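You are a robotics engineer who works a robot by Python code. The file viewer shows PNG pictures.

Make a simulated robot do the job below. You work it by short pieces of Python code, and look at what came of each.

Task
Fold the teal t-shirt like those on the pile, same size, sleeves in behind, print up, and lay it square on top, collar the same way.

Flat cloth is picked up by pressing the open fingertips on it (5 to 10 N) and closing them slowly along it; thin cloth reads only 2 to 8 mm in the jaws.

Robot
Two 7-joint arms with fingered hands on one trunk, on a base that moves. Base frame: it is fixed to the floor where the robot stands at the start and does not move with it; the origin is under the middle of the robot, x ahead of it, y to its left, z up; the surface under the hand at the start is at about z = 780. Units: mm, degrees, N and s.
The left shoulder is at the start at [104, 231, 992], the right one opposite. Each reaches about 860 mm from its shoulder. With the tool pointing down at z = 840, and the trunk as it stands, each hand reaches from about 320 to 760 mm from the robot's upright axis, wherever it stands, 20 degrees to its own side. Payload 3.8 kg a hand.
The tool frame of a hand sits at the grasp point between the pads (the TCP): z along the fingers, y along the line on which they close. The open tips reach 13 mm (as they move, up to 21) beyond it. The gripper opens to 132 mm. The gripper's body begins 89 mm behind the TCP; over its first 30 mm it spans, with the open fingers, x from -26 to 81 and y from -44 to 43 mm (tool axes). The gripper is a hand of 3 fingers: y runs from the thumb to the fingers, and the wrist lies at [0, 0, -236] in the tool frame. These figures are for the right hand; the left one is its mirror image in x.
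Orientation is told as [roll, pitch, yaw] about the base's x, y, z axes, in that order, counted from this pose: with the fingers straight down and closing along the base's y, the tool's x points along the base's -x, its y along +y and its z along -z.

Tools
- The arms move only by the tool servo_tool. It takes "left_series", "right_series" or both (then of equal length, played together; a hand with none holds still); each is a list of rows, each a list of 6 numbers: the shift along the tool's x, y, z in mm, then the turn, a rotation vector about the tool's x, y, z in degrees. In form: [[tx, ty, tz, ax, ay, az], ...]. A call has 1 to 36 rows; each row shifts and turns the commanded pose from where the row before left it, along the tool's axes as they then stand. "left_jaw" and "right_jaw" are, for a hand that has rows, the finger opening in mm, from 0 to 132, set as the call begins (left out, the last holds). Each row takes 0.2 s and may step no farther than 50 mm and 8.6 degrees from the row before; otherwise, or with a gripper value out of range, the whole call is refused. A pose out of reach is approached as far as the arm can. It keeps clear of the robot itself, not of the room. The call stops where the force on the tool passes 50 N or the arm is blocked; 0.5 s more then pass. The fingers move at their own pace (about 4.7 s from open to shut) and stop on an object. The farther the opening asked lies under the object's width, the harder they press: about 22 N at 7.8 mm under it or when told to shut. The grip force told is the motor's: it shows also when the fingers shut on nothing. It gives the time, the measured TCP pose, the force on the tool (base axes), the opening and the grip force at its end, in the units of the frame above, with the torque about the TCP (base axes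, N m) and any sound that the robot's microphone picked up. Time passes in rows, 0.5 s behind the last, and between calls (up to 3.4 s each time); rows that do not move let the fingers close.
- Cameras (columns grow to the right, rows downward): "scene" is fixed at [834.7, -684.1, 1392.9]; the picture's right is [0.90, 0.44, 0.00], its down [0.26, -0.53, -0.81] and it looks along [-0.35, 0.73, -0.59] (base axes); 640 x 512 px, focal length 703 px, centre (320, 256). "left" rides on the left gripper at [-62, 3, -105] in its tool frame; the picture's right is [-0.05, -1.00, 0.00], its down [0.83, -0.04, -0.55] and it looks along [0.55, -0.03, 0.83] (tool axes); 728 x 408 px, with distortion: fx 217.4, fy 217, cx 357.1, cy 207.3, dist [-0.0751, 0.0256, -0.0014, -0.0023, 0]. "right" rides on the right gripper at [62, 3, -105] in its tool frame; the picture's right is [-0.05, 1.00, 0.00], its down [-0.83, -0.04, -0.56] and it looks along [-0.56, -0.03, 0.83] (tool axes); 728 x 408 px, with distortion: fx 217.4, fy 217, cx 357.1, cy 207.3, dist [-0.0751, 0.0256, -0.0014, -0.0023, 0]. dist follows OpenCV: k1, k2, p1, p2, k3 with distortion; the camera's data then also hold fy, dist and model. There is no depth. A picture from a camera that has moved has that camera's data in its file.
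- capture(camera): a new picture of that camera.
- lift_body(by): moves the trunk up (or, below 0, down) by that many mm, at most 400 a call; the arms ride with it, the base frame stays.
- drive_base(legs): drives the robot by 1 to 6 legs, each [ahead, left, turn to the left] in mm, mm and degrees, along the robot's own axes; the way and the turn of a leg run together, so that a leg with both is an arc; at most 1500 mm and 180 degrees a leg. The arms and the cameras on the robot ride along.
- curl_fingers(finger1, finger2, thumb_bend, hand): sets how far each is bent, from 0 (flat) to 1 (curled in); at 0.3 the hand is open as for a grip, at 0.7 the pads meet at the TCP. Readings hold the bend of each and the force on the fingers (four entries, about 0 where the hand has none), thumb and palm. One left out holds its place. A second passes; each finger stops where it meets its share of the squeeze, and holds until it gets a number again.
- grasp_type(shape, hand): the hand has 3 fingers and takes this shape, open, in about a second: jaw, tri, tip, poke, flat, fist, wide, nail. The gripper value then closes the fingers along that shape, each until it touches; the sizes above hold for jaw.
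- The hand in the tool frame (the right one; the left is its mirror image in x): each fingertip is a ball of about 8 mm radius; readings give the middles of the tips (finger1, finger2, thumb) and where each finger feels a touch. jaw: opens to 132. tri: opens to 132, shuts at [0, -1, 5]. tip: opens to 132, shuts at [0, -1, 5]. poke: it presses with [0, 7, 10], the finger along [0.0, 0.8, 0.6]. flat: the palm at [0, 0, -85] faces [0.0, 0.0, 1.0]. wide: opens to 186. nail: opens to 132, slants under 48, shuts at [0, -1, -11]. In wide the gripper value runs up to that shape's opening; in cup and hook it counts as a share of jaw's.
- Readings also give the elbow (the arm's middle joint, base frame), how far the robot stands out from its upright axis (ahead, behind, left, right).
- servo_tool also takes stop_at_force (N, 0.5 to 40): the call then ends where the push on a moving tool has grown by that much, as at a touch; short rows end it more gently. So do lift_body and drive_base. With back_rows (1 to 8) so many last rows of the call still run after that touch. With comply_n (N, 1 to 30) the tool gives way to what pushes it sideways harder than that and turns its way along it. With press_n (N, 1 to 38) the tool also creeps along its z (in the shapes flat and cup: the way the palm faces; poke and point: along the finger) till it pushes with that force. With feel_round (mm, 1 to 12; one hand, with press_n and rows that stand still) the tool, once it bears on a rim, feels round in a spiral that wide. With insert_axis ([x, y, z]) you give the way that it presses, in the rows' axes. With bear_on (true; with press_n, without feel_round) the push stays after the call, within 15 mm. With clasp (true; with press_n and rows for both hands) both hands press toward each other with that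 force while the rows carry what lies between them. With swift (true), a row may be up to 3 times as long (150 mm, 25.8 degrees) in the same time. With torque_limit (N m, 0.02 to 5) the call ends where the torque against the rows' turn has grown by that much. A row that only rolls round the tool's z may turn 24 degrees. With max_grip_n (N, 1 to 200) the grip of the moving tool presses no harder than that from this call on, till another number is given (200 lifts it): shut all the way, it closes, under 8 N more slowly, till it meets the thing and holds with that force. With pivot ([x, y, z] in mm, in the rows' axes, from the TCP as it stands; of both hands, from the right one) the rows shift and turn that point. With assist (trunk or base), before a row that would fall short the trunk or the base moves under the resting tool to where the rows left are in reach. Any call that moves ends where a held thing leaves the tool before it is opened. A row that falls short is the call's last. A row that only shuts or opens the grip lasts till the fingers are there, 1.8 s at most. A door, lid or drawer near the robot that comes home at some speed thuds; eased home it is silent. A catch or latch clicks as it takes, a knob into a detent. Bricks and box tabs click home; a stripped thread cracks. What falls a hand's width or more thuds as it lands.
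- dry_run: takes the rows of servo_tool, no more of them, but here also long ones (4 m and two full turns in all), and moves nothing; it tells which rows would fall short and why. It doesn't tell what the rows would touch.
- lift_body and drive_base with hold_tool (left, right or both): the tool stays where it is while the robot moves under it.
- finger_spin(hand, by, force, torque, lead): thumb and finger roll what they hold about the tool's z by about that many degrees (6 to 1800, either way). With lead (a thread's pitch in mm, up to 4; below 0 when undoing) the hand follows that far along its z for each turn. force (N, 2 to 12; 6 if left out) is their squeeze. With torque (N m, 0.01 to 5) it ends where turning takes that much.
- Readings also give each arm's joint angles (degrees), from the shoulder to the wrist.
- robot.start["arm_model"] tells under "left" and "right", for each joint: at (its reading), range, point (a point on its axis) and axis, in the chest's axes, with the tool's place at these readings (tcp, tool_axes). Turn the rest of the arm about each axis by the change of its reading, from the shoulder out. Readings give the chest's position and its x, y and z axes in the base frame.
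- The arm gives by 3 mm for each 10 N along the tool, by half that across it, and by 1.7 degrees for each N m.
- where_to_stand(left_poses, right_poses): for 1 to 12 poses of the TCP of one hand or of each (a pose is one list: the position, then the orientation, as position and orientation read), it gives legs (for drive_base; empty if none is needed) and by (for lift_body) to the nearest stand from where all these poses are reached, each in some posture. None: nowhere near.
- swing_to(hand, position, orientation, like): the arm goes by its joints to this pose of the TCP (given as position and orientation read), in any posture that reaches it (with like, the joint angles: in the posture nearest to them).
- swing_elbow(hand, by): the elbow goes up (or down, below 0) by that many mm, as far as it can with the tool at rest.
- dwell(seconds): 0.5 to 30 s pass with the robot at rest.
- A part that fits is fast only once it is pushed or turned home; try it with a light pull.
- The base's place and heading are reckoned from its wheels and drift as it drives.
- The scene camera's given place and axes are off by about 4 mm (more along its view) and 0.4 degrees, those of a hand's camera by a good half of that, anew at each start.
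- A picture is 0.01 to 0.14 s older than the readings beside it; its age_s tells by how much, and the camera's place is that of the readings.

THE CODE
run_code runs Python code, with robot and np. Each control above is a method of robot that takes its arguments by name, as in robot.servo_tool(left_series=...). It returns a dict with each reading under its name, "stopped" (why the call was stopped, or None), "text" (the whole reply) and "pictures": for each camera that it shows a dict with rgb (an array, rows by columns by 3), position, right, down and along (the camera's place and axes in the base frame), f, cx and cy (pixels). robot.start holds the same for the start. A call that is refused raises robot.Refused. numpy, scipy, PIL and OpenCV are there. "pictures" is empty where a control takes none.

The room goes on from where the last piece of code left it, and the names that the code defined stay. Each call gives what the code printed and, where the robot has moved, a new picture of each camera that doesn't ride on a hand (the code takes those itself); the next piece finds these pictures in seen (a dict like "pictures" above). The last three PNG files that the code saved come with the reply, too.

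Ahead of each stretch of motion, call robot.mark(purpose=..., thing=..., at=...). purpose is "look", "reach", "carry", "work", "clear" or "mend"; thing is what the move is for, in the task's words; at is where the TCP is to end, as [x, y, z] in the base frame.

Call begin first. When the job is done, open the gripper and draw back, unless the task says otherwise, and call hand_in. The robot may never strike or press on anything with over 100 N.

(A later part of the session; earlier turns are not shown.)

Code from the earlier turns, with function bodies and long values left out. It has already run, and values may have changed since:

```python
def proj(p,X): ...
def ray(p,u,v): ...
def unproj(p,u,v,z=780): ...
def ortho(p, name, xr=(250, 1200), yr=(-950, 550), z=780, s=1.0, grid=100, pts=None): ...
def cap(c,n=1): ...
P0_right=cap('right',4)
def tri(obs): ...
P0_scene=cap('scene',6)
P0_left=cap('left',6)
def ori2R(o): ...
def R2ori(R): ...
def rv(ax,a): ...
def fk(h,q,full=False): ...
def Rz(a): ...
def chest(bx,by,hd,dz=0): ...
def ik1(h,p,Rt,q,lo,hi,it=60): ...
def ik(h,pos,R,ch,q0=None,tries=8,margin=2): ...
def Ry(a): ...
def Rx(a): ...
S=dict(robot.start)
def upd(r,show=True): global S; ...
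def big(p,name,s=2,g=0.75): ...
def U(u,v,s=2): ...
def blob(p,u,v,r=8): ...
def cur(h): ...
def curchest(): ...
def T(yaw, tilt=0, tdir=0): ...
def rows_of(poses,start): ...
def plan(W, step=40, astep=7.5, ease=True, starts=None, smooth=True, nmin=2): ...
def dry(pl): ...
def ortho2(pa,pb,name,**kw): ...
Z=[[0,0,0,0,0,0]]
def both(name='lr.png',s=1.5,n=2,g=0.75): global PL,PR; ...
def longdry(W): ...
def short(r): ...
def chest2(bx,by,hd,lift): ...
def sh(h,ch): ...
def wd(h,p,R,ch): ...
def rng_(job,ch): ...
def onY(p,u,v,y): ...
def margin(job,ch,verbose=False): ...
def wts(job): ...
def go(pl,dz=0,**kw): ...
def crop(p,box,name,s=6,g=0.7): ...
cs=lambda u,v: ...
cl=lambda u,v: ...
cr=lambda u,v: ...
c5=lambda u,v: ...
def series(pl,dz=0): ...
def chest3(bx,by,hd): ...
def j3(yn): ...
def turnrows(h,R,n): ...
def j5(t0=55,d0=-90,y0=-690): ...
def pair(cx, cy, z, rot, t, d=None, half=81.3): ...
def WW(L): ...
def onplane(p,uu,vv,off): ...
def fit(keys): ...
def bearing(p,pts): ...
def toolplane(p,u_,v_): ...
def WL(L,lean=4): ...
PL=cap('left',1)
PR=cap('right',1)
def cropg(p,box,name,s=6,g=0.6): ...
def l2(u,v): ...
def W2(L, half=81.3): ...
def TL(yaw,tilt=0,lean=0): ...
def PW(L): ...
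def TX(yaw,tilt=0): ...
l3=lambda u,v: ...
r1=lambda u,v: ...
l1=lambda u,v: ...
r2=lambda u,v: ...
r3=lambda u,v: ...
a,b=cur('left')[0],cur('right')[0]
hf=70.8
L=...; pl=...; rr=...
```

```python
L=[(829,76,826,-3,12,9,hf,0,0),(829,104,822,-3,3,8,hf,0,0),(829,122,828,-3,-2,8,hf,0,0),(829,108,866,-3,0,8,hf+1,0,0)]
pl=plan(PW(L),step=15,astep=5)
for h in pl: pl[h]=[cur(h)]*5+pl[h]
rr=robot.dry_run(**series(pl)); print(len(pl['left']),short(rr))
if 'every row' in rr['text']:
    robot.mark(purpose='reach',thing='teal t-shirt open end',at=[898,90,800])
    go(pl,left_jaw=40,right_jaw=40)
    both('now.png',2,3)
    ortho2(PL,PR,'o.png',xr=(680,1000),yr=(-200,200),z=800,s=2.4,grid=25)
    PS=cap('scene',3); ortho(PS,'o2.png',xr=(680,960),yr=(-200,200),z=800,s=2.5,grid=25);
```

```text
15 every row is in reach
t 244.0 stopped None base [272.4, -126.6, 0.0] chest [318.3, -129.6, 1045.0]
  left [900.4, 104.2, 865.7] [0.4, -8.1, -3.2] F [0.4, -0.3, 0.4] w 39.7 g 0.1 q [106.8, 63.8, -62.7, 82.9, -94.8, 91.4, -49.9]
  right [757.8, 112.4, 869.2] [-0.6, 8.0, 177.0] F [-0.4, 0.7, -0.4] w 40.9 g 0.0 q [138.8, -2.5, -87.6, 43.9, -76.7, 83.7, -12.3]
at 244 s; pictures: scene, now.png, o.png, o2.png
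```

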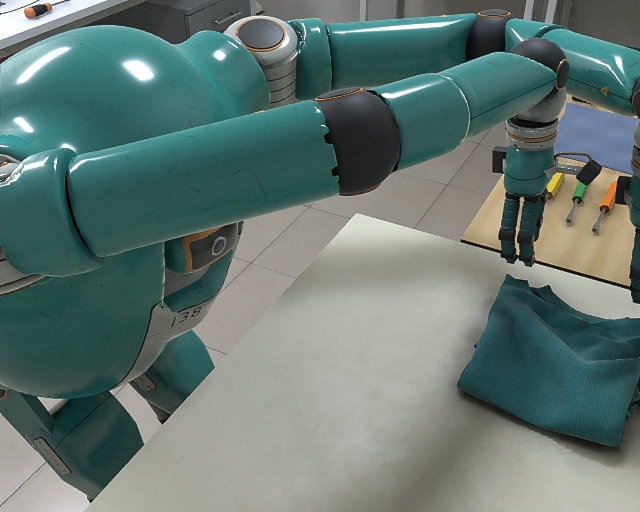

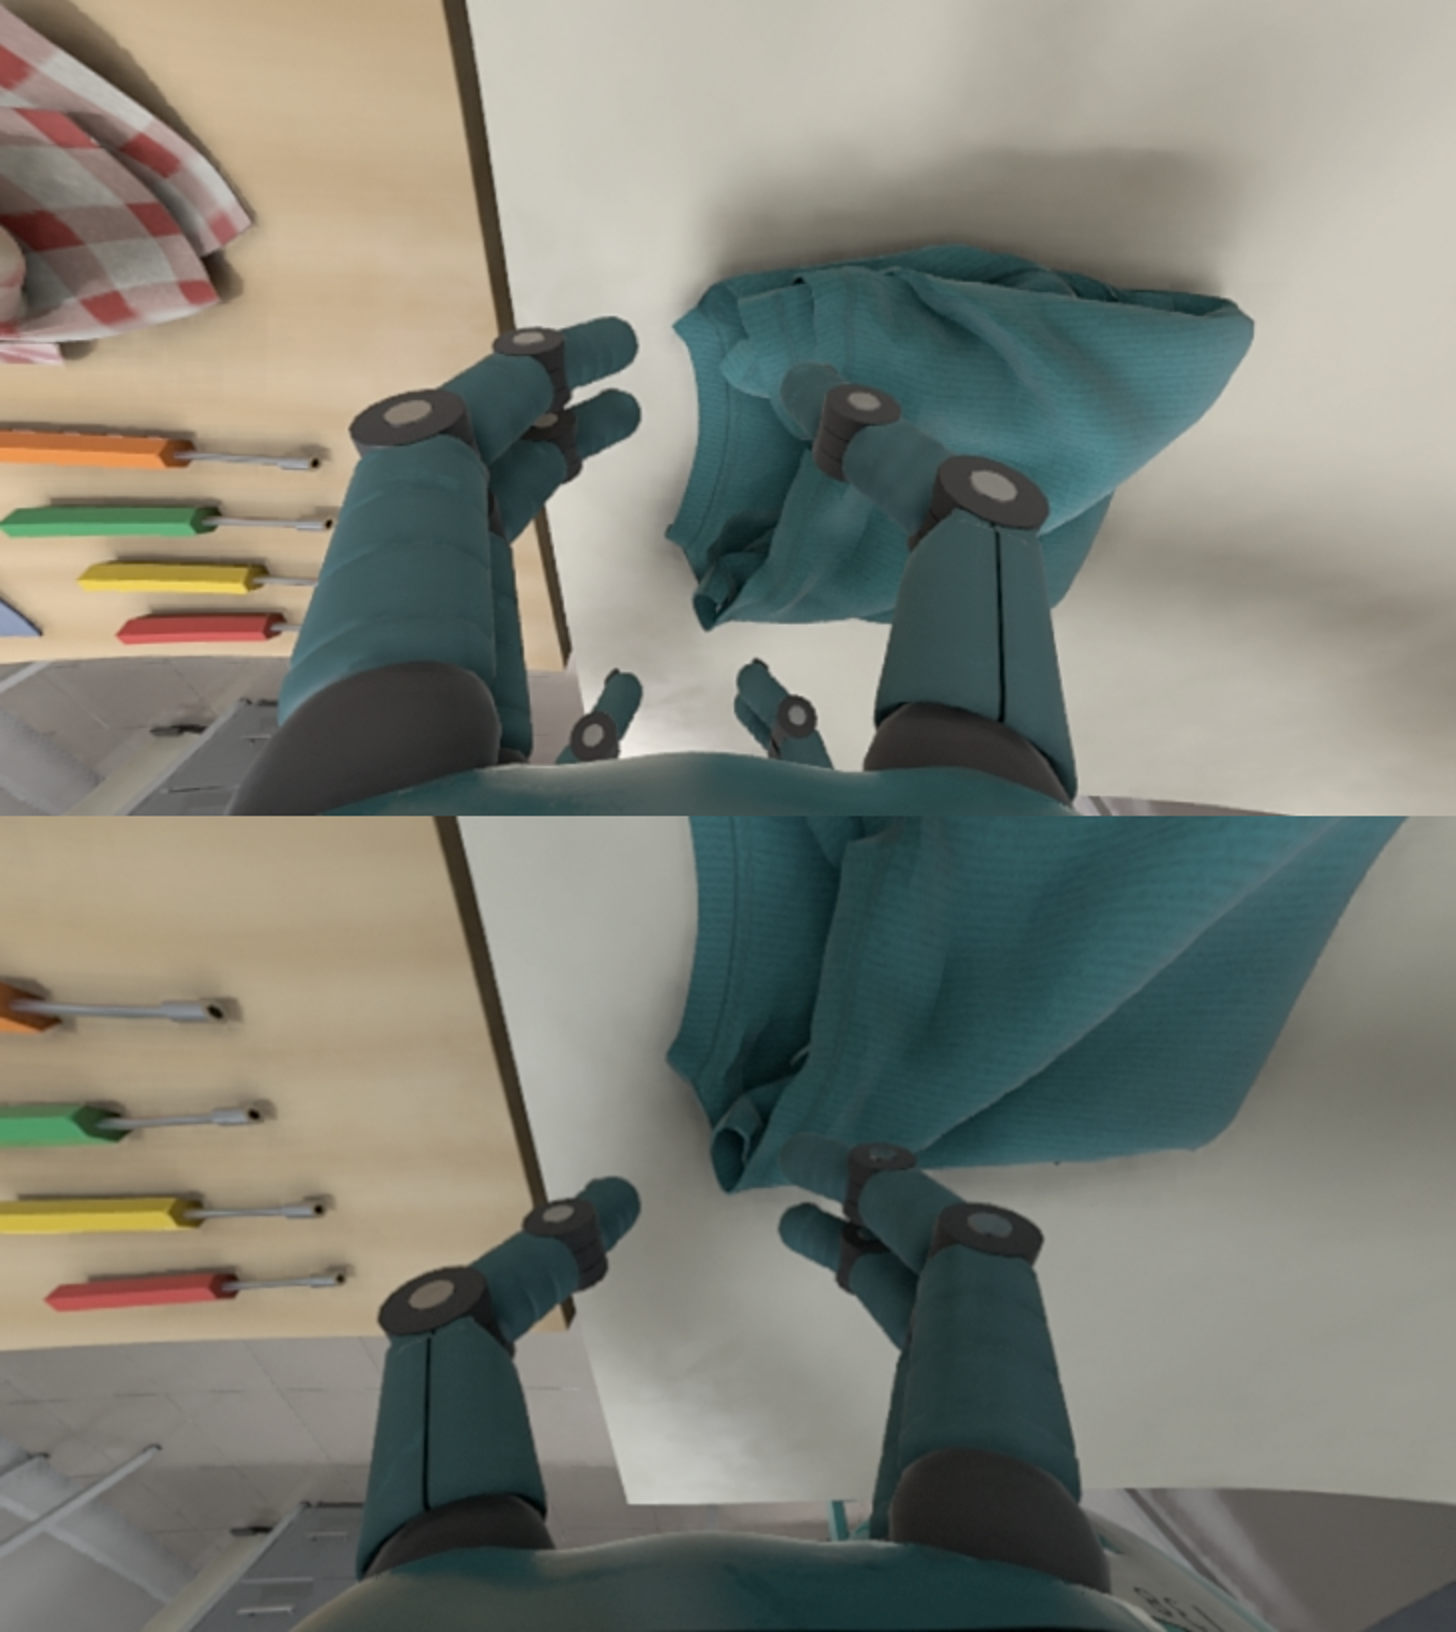

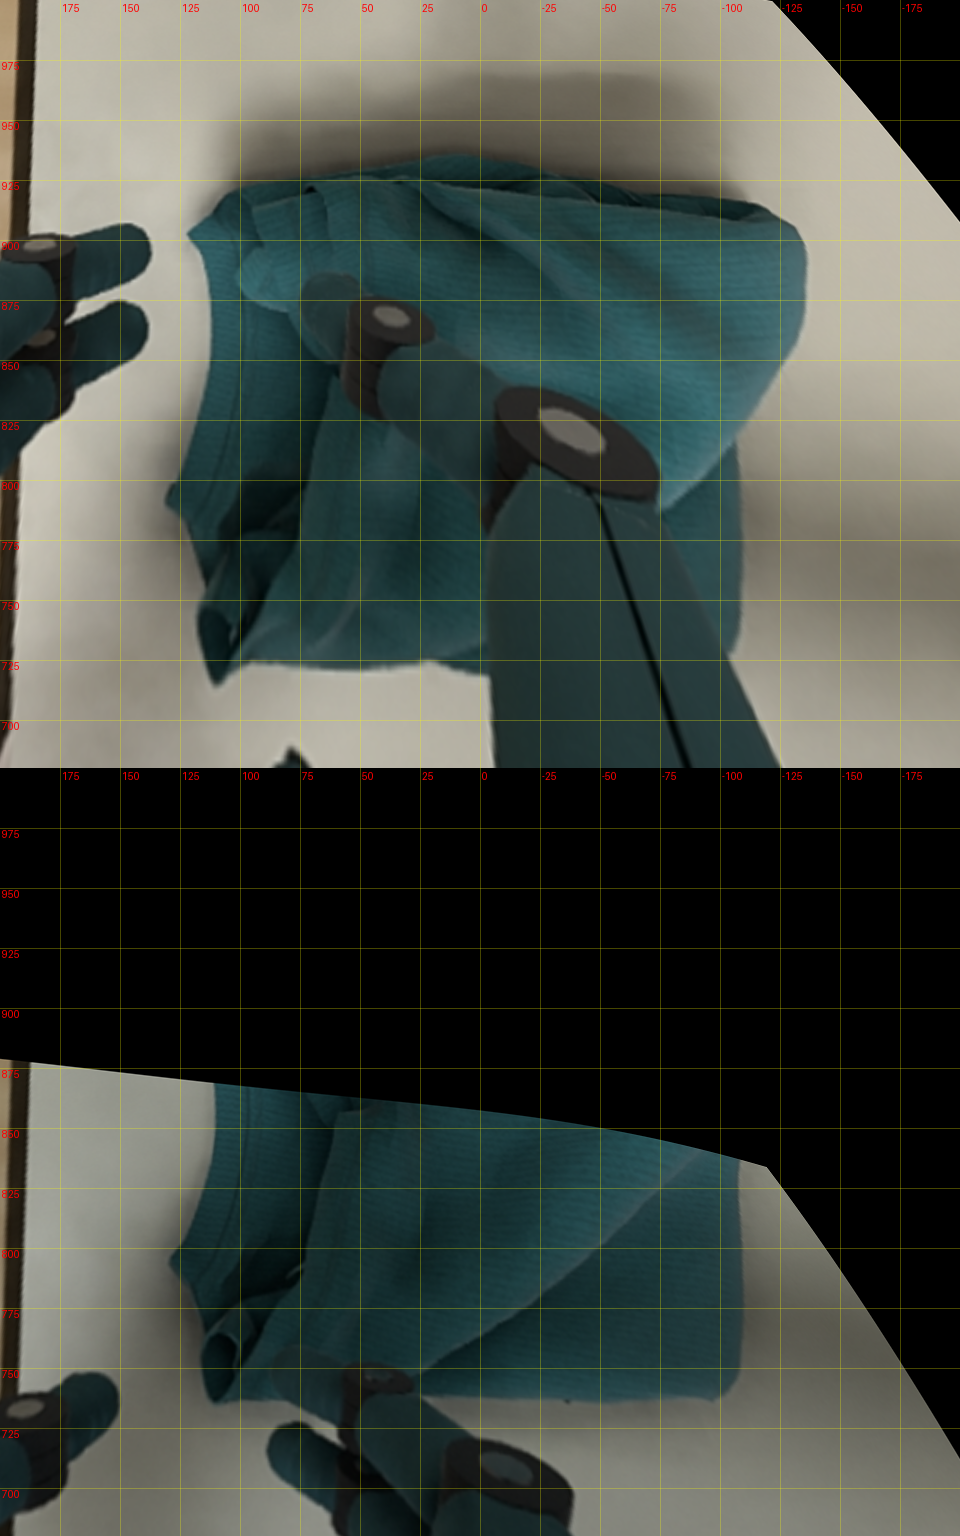

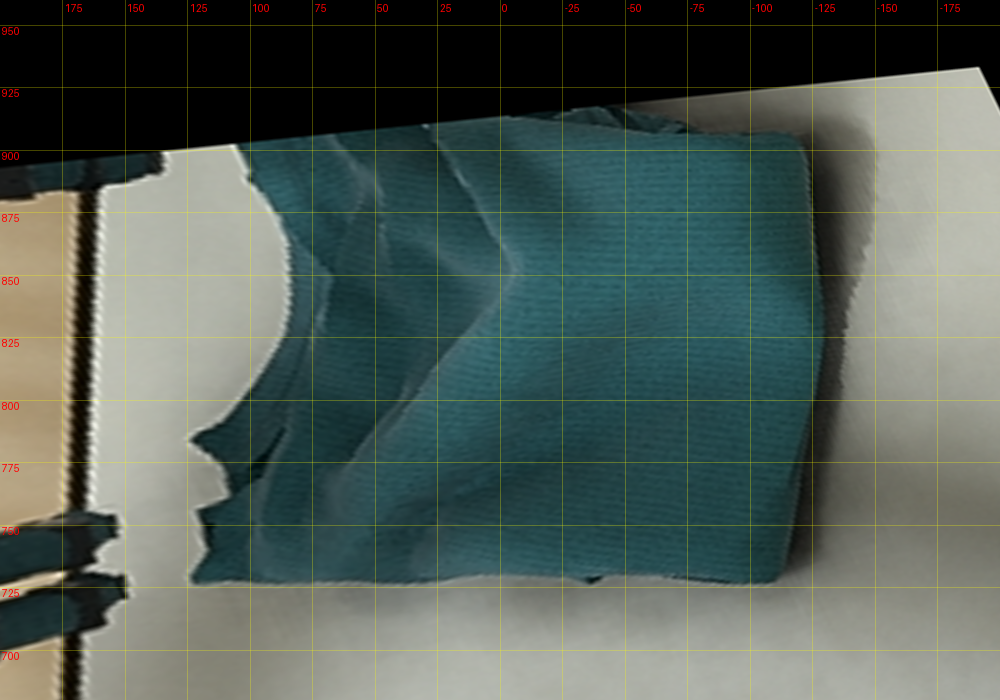

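```python
pl=plan({'left':[([904,88,842],TL(-2,0,6)),([905,84,810],TL(-2,0,5))],'right':[([757,98,845],TL(178,0,7)),([757,95,812],TL(178,0,6))]},step=16,ease=False)
full={h:pl[h]+[(pl[h][-1][0]-np.array([0,0,18]),pl[h][-1][1])] for h in pl}
rr=robot.dry_run(**series(full)); print(len(pl['left']),short(rr))
if 'every row' in rr['text']:
    go(pl,left_jaw=48,right_jaw=44)
    upd(robot.servo_tool(left_series=Z*6,right_series=Z*6,press_n=9))
    both('now.png',2,2)
```

```text
4 every row is in reach
t 245.3 stopped None base [272.5, -126.6, 0.0] chest [318.4, -129.8, 1044.0]
  left [905.0, 84.2, 809.8] [0.4, -5.0, -2.2] F [-0.1, 0.0, 0.4] w 47.4 g 0.1 q [104.0, 58.1, -64.8, 78.0, -96.4, 89.0, -49.1]
  right [756.8, 94.4, 812.4] [0.0, 5.9, 178.0] F [-0.4, 0.8, 0.4] w 44.6 g 0.0 q [134.2, -0.1, -92.3, 49.9, -76.1, 78.5, -11.3]
t 246.8 stopped None base [272.4, -126.6, 0.0] chest [317.3, -129.9, 1044.0]
  left [905.8, 82.9, 802.0] [-0.1, -5.2, -2.3] F [-1.0, -0.3, 7.0] w 47.4 g 0.1 q [103.1, 57.8, -64.9, 77.6, -96.7, 87.7, -49.5]
  right [756.6, 94.3, 805.5] [0.3, 6.1, 177.9] F [-1.4, 0.1, 8.3] w 43.4 g 0.1 q [133.6, -0.9, -92.8, 49.0, -76.5, 78.3, -11.5]
at 247 s; pictures: scene, now.png
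```

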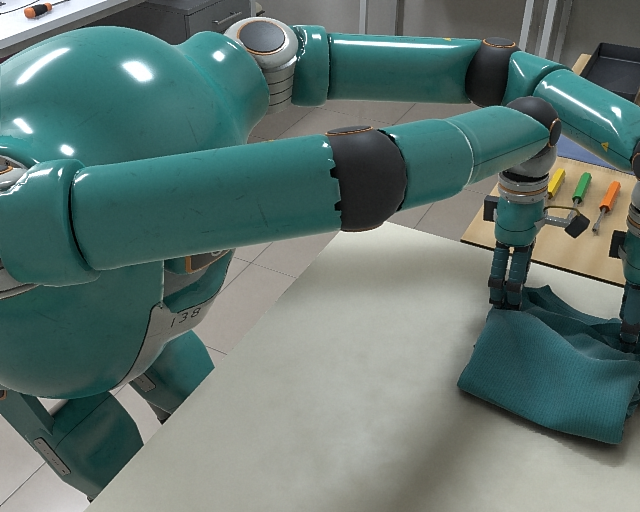

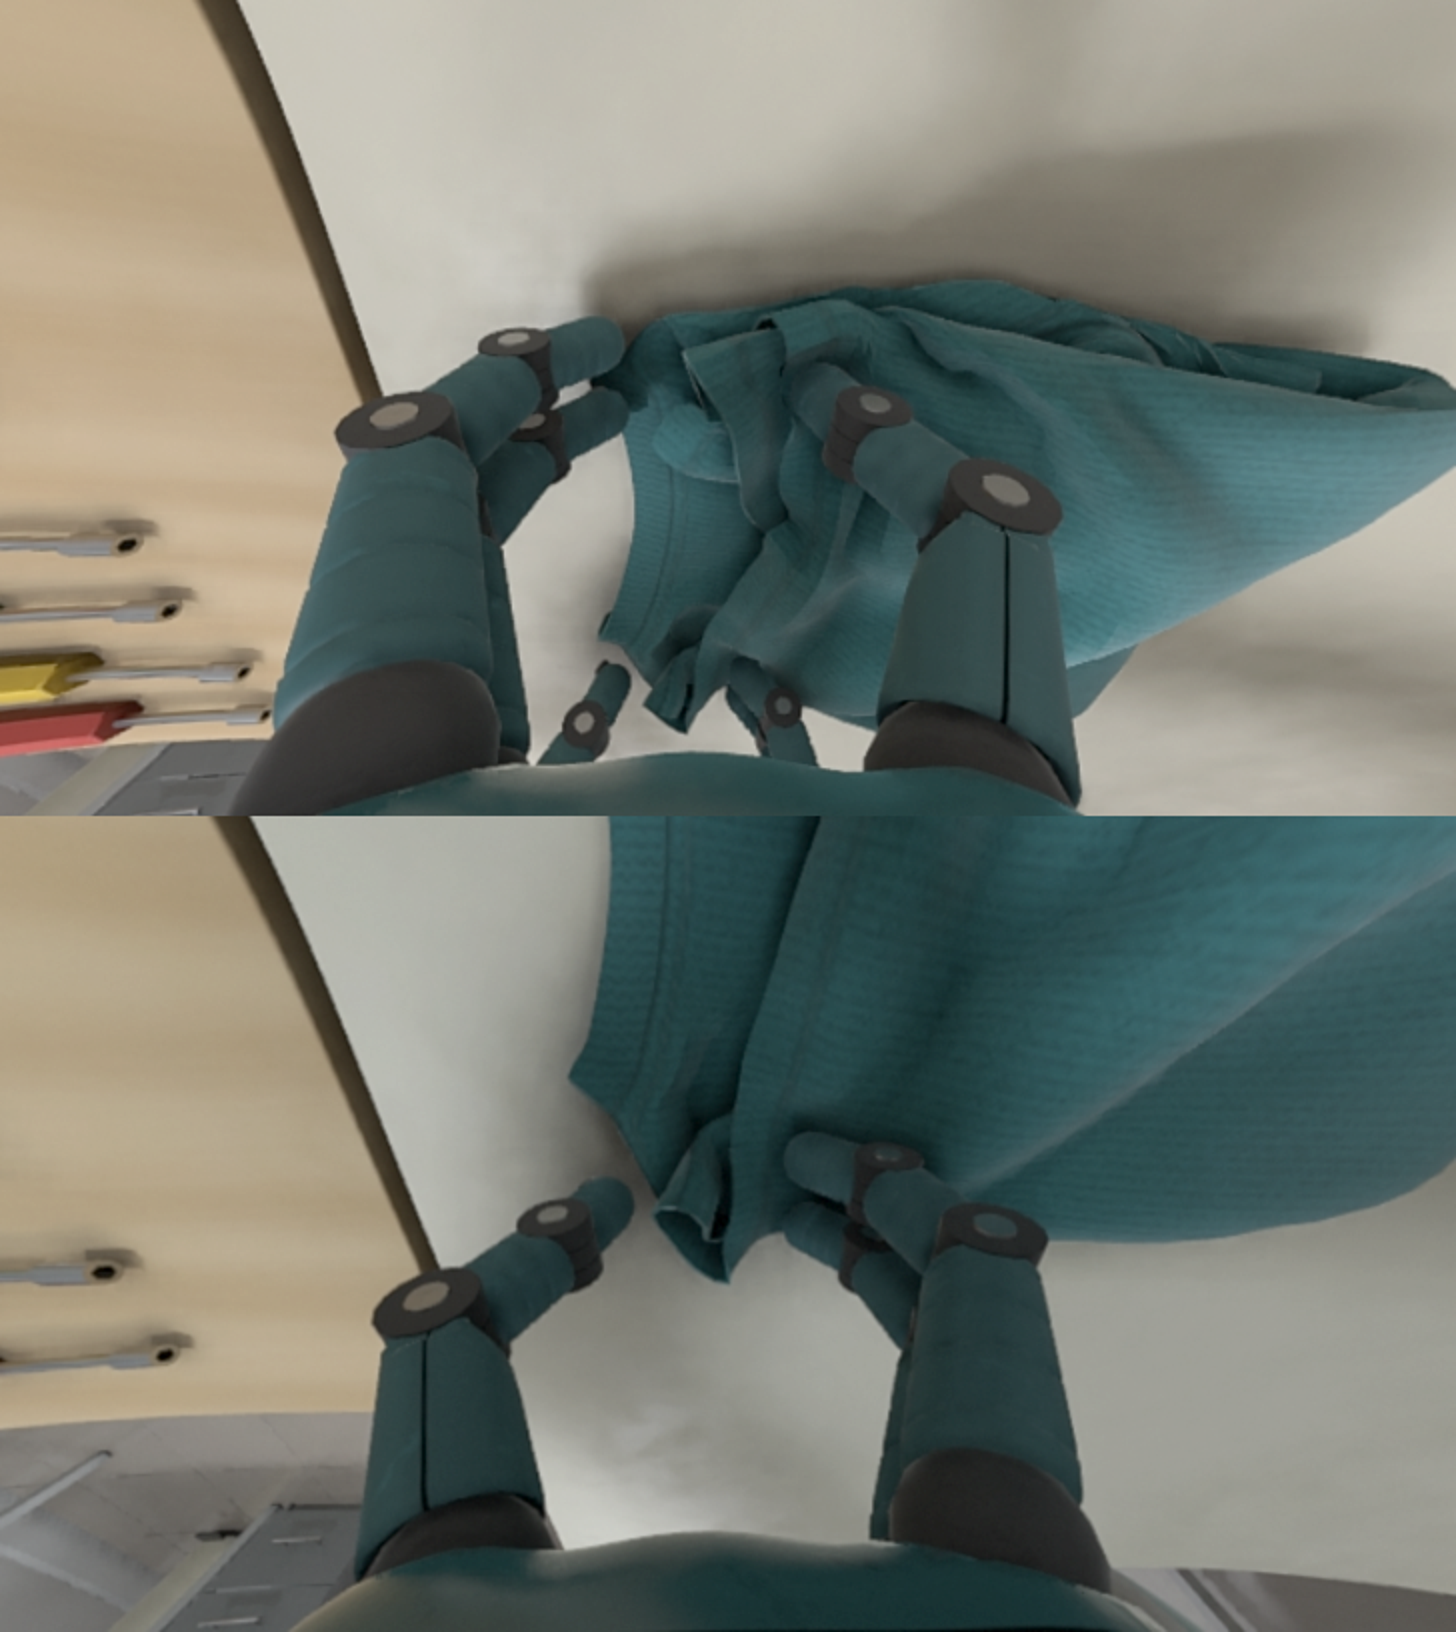

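```python
robot.mark(purpose='work',thing='teal t-shirt open end',at=[905,70,799])
upd(robot.servo_tool(left_series=turnrows('left',TL(-2,6,5),2)+Z*3,right_series=turnrows('right',TL(178,6,6),2)+Z*3,press_n=9))
upd(robot.servo_tool(left_series=[[0,-1.9,0,0,0,0]]*8+Z*3,right_series=[[0,1.9,0,0,0,0]]*8+Z*3,press_n=8,left_jaw=0,right_jaw=0))
both('now.png',2,2)
```

```text
t 248.3 stopped None base [272.4, -126.6, 0.0] chest [317.3, -129.7, 1043.9]
  left [906.2, 83.6, 800.0] [-5.7, -5.2, -1.9] F [0.2, 0.7, 8.4] w 48.4 g 0.0 q [100.8, 59.5, -62.3, 77.3, -93.3, 84.8, -52.2]
  right [756.8, 94.2, 802.9] [5.9, 6.2, 178.2] F [-1.2, 2.2, 7.7] w 44.0 g 0.1 q [133.9, -8.0, -93.9, 36.8, -75.9, 84.5, -16.6]
t 251.0 stopped None base [272.5, -126.6, 0.0] chest [317.6, -129.6, 1043.9]
  left [905.9, 68.8, 800.5] [-6.1, -5.2, -1.9] F [-0.3, 1.7, 8.4] w 8.7 g 19.0 q [101.2, 58.1, -62.4, 77.3, -93.5, 84.9, -50.7]
  right [756.2, 79.7, 804.4] [5.6, 6.2, 178.2] F [-0.3, 1.9, 6.0] w 3.7 g 22.1 q [134.1, -2.8, -94.1, 46.0, -76.2, 83.0, -12.8]
at 251 s; pictures: scene, now.png
```

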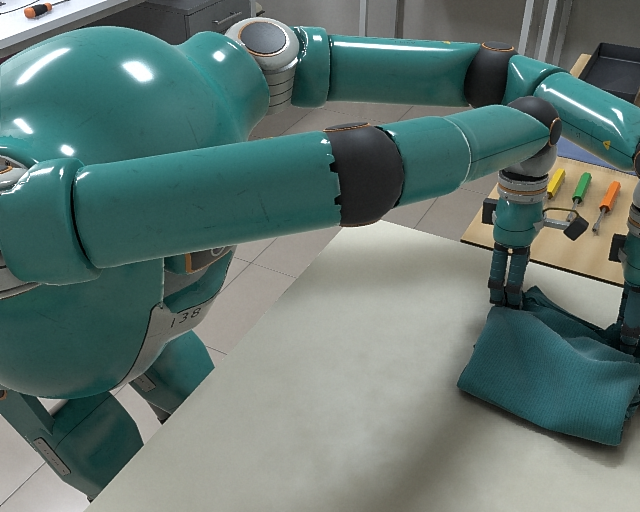

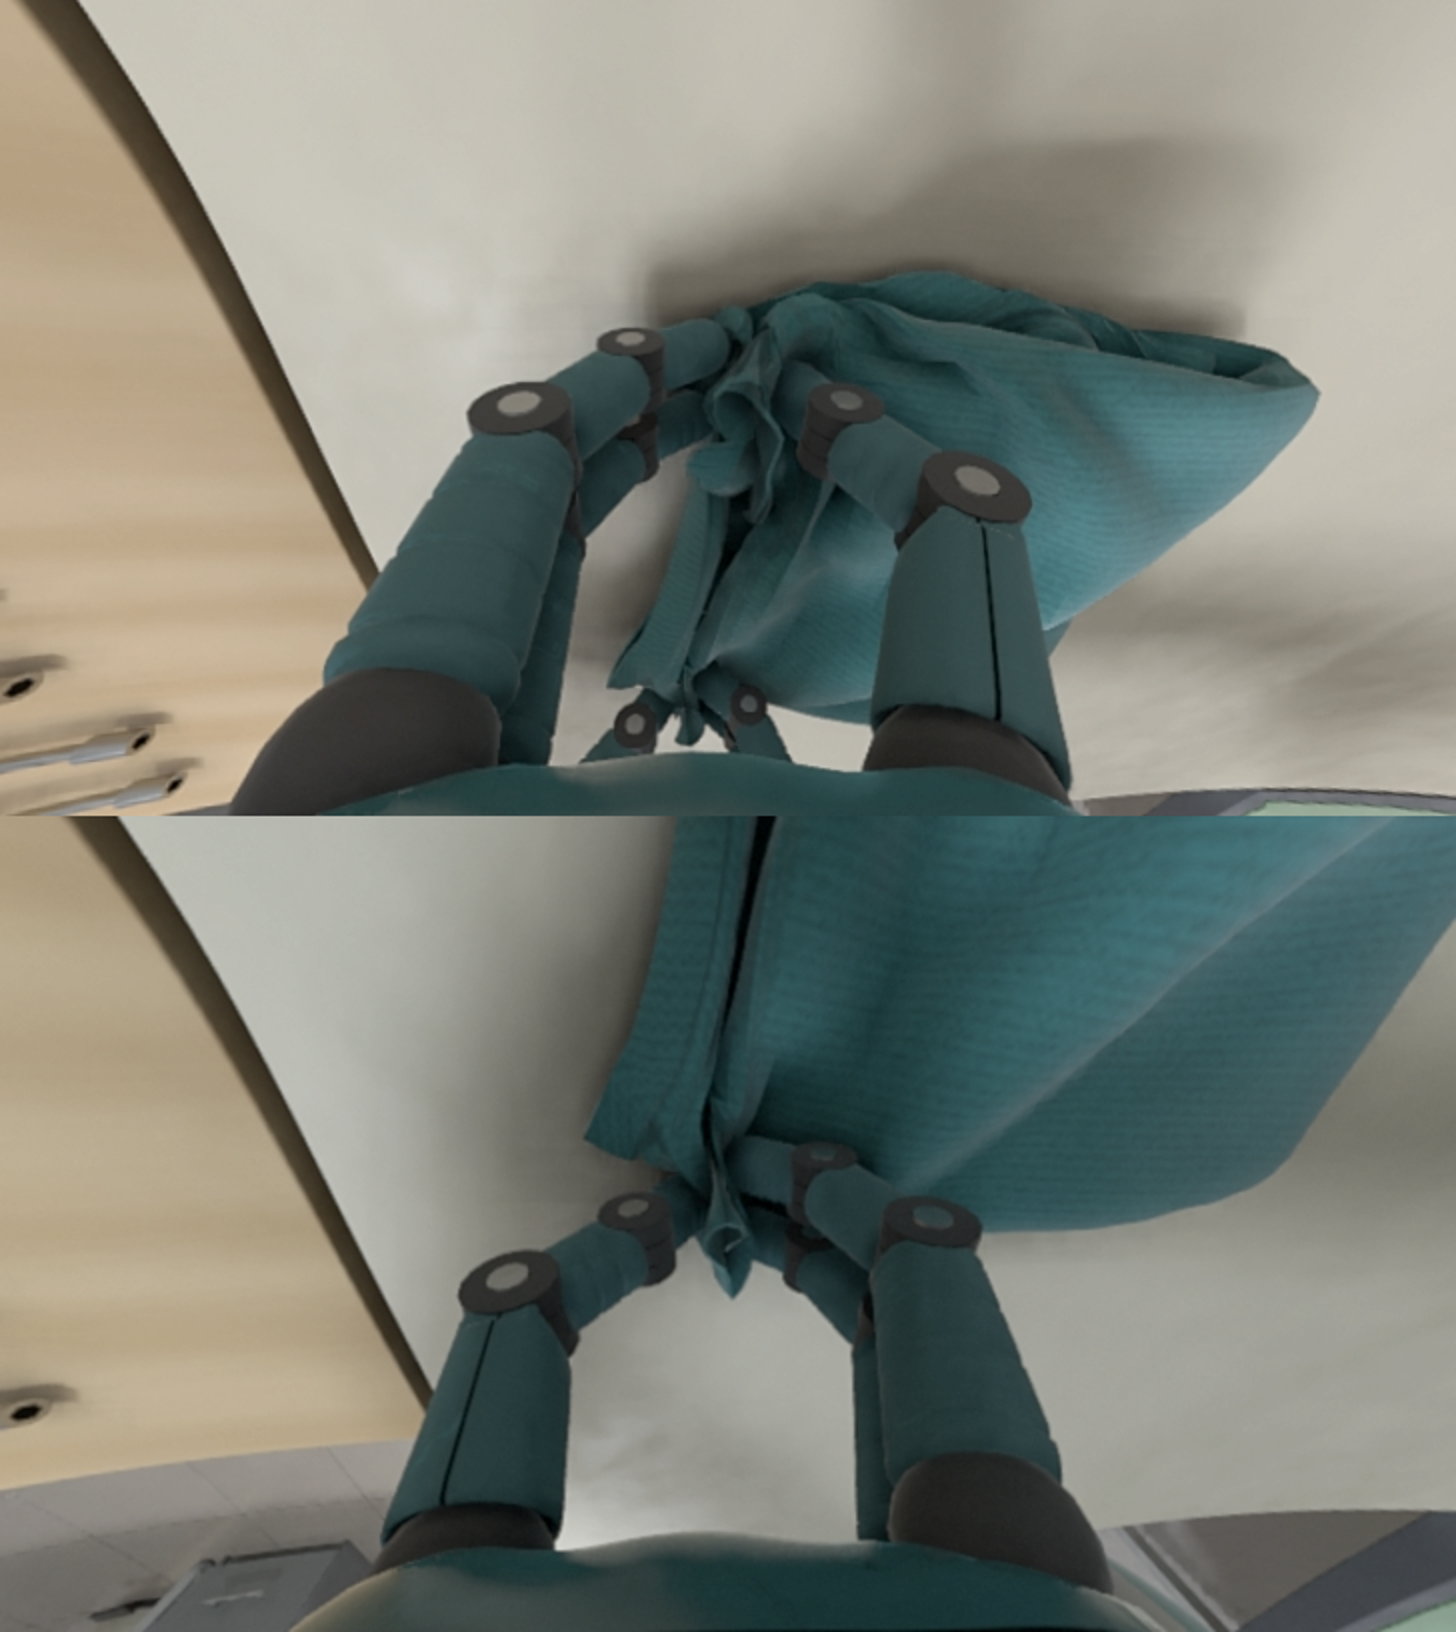

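```python
def PW2(L):
    # as PW, last item: how much lower the far hand is than the near one
    W=PW([l[:9] for l in L])
    for i,l in enumerate(L):
        W['left'][i]=(W['left'][i][0]-np.array([0,0,l[9]/2]),W['left'][i][1]); W['right'][i]=(W['right'][i][0]+np.array([0,0,l[9]/2]),W['right'][i][1])
    return W
hf=75.2
L=[(831,71,830,-4,5,6,hf,2,2,2),(831,52,884,-3.5,3,8,hf,2,2,5),(831,-10,948,-2,1,11,hf,1,1,9),(831,-95,980,0,0,14,hf,0,0,11),(831,-195,995,1,0,16,hf,0,0,11)]
pl=plan(PW2(L),step=22)
for h in pl: pl[h]=[(cur(h)[0]-np.array([0,0,3.]),cur(h)[1])]+pl[h]
rr=robot.dry_run(**series(pl,-4)); print(len(pl['left']),short(rr))
if 'every row' in rr['text']:
    robot.mark(purpose='carry',thing='teal t-shirt',at=[945,-596,868])
    go(pl,dz=-4)
    both('now.png',2,2)
    PS=cap('scene',2); big(PS,'s.png')
```

```text
21 every row is in reach
t 256.4 stopped None base [272.4, -126.6, 0.0] chest [318.5, -129.7, 1044.1]
  left [907.9, -196.0, 986.0] [0.2, -15.9, 0.7] F [-0.3, 0.3, 0.3] w 8.4 g 22.5 q [132.5, 21.9, -65.9, 50.7, -100.2, 97.5, -32.4]
  right [756.9, -197.5, 1004.1] [0.3, 15.7, -179.1] F [0.1, 0.6, -0.5] w 3.4 g 22.1 q [145.8, 59.6, -85.0, 109.4, -75.2, 87.1, -10.4]
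at 257 s; pictures: scene, now.png, s.png
```

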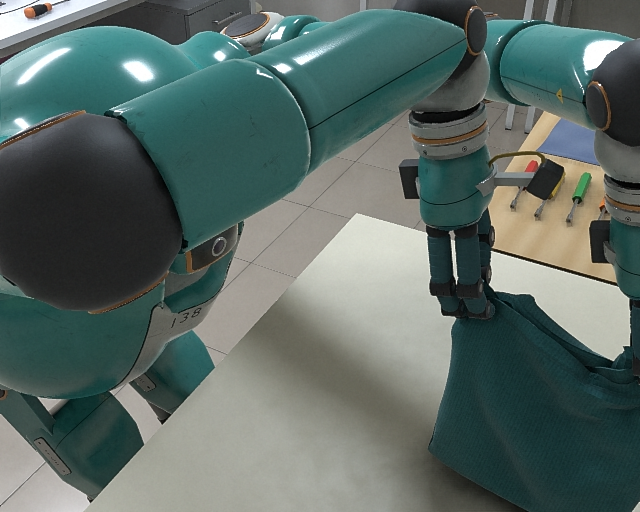

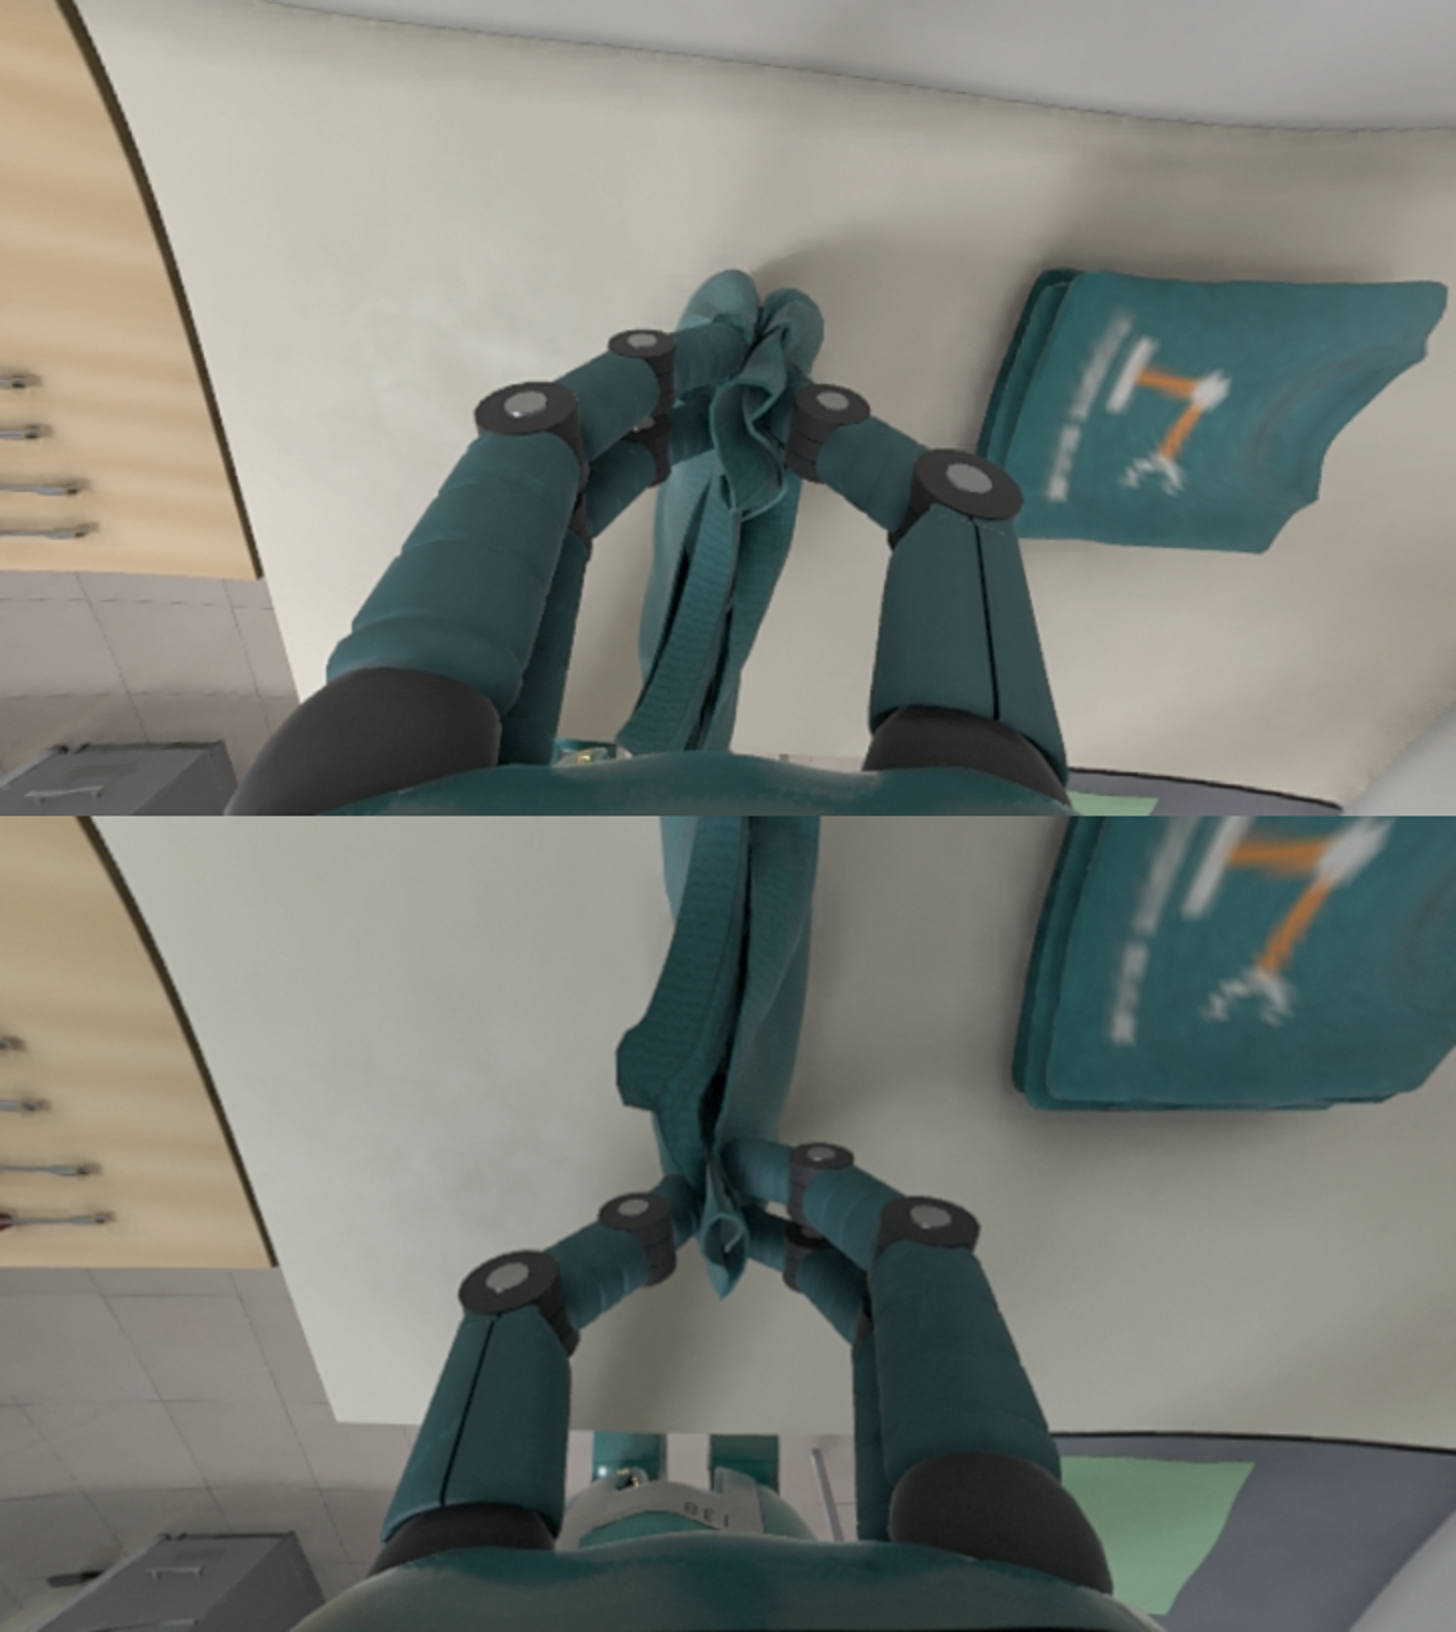

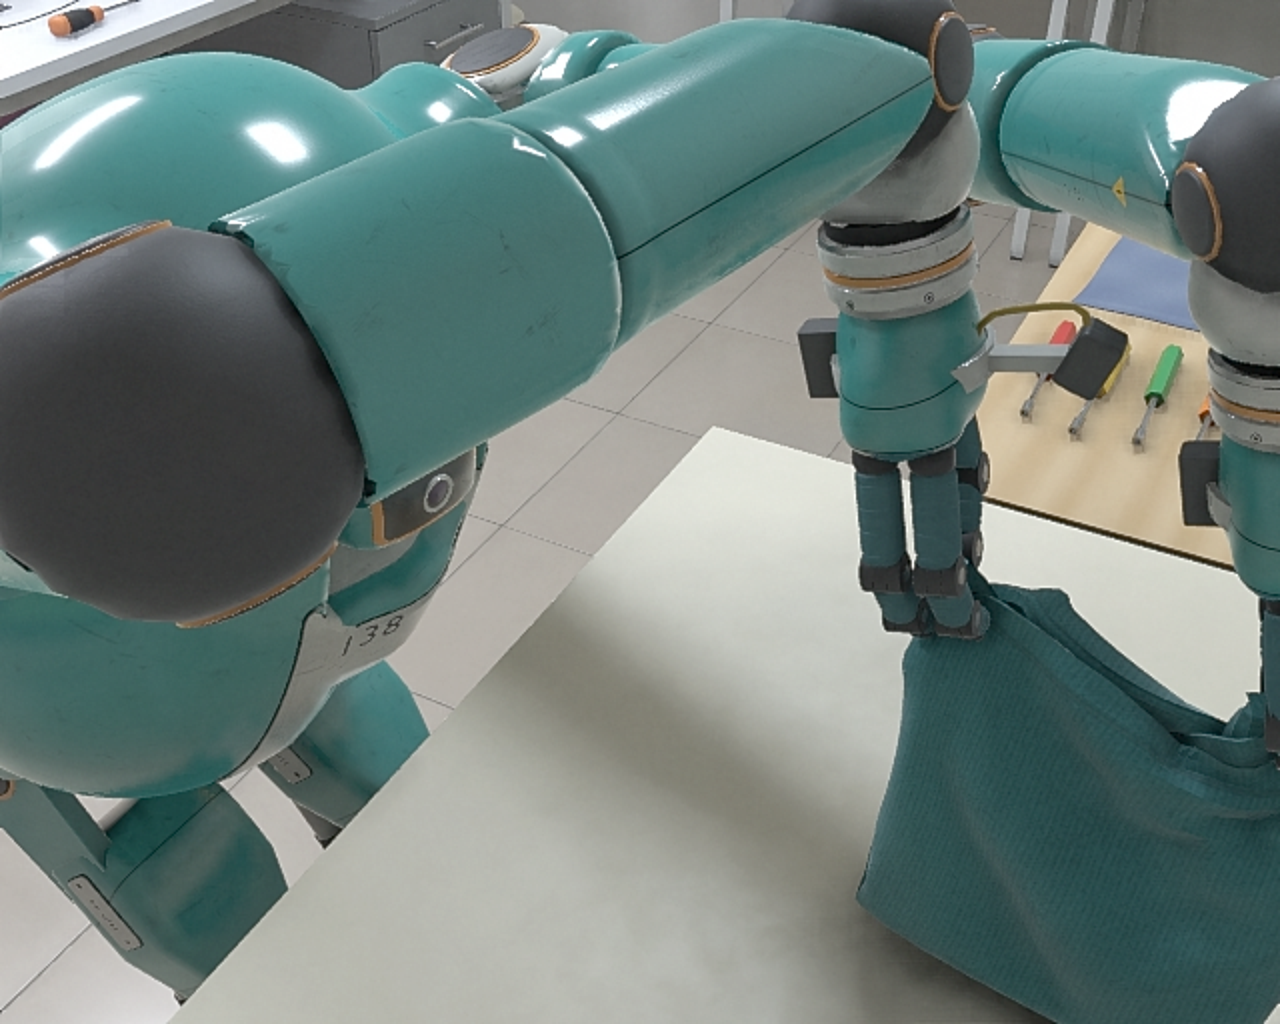

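```python
cp,cR=curchest(); bx,by,hd=S['robot x, y, heading']
crel4=Rz(-hd)@(cp-np.array([bx,by,0])); cRrel4=Rz(-hd)@cR
def chest4(bx,by,hd): return np.array([bx,by,0])+Rz(hd)@crel4,Rz(hd)@cRrel4
LL=[(850,-290,1062,1,-4,16,hf,0,0,11),(869,-405,1062,0,-4,15,hf,0,0,11),(870,-490,990,1,-4,15,hf,0,0,8),(870,-560,912,2,-4,15,hf,0,0,4),(870,-600,868,3,-2,15,hf,0,0,0),(870,-655,862,3,14,15,hf,0,0,0)]
W=PW2(LL)
job=[(h,*cur(h)) for h in W]+[(h,*W[h][i]) for i in range(len(LL)) for h in W]
for st in [(292,-232,-43),(300,-245,-43),(305,-250,-40),(305,-250,-47),(310,-260,-44)]:
    ch=chest4(*st); print(st,margin(job,ch),np.round(rng_(job,ch)))
margin(job,chest4(302,-246,-43),True)
```

```text
(292, -232, -43) 6 [370. 607.]
(300, -245, -43) 6 [360. 591.]
(305, -250, -40) 6 [362. 597.]
(305, -250, -47) -1 [347. 595.]
(310, -260, -44) -1 [347. 589.]
left [ 907.9 -196.   986. ] 20 358 [107. 119. -58. 120. -79.  95. -16.]
right [ 756.9 -197.5 1004.1] 12 586 [158. -10. -69.  51. -77.  87. -37.]
left [ 925.18854668 -288.68757904 1056.5       ] 6 435 [148.  95. -90. 102. -81. 109. -10.]
right [ 774.81145332 -291.31242096 1070.5       ] 12 581 [155.   3. -67.  53. -75.  91. -46.]
left [ 944.2 -405.  1056.5] 12 508 [148.  75. -96.  82. -80. 103. -12.]
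right [ 793.8 -405.  1070.5] 20 579 [148.  13. -67.  54. -77.  93. -56.]
left [ 945.18854668 -488.68757904  986.        ] 20 535 [141.  62. -99.  73. -80.  94.  -8.]
right [ 794.81145332 -491.31242096  997.        ] 20 553 [137.  23. -70.  66. -81.  87. -60.]
left [ 945.15419019 -557.37555785  910.        ] 20 570 [ 133.   49. -100.   60.  -81.   87.   -8.]
right [ 794.84580981 -562.62444215  917.        ] 20 544 [127.  29. -73.  70. -85.  81. -66.]
left [ 945.09694101 -596.06433609  868.        ] 20 589 [ 129.   42. -100.   51.  -82.   82.   -8.]
right [ 794.90305899 -603.93566391  871.        ] 20 546 [123.  31. -76.  69. -88.  78. -71.]
left [ 945.09694101 -651.06433609  862.        ] 20 580 [126.  44. -96.  56. -84.  66.  -6.]
right [ 794.90305899 -658.93566391  865.        ] 20 541 [126.  31. -83.  71. -99.  78. -65.]
at 257 s; pictures: none, as the robot has not moved
```

```python
print('R knee',tri([(P0_scene,*U(165,878)),(P0_left,*U(818,420))]))
print('L knee',tri([(P0_scene,*U(310,737)),(P0_left,*U(712,412))]))
for n,uv in [('R toe',(783,342)),('L toe',(680,337))]: print(n,unproj(P0_left,*U(*uv),30))
print('side leg foot',unproj(P0_right,*U(643,110),0),unproj(P0_right,*U(643,125),0))
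cropg(P0_left,(300,150,640,330),'c1.png',4,0.8)
```

```text
R knee (array([ 122.8, -154.7,  432. ]), [0.5, 0.5])
L knee (array([115.5,  54.4, 407.8]), [0.7, 0.7])
R toe [ 107.60605655 -143.01607341   30.        ]
L toe [109.55980524 140.87916253  30.        ]
side leg foot [ 370.7523351  -522.11423717    0.        ] [ 3.99231280e+02 -5.26219801e+02 -2.27373675e-13]
at 257 s; pictures: c1.png
```

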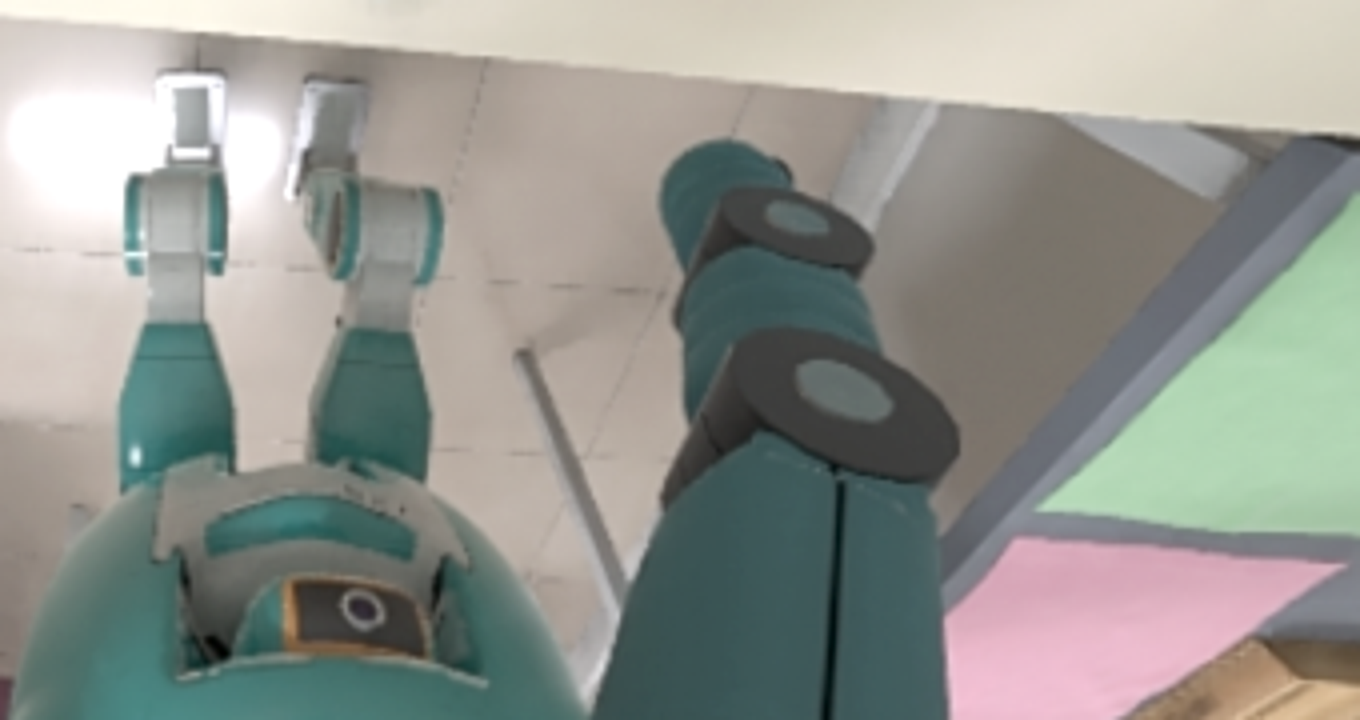

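```python
r=upd(robot.drive_base(legs=[[59,-92,-42.8]],hold_tool='both'))
both('now.png',2,4)
ortho2(PL,PR,'o.png',xr=(720,1020),yr=(-720,-340),z=828,s=2.6,grid=25)
```

```text
t 263.9 stopped None base [291.0, -233.4, -42.2] chest [326.9, -265.9, 1044.6]
  left [906.9, -186.3, 986.0] [0.3, -15.9, 1.8] F [-0.4, 0.0, 0.0] w 8.4 g 21.8 q [102.8, 116.0, -53.6, 118.1, -80.1, 95.8, -14.7]
  right [756.7, -189.1, 1003.8] [0.1, 15.5, -178.3] F [0.6, 0.6, -0.8] w 3.4 g 22.0 q [158.5, -8.6, -72.9, 50.5, -73.3, 85.0, -38.5]
at 264 s; pictures: scene, now.png, o.png
```

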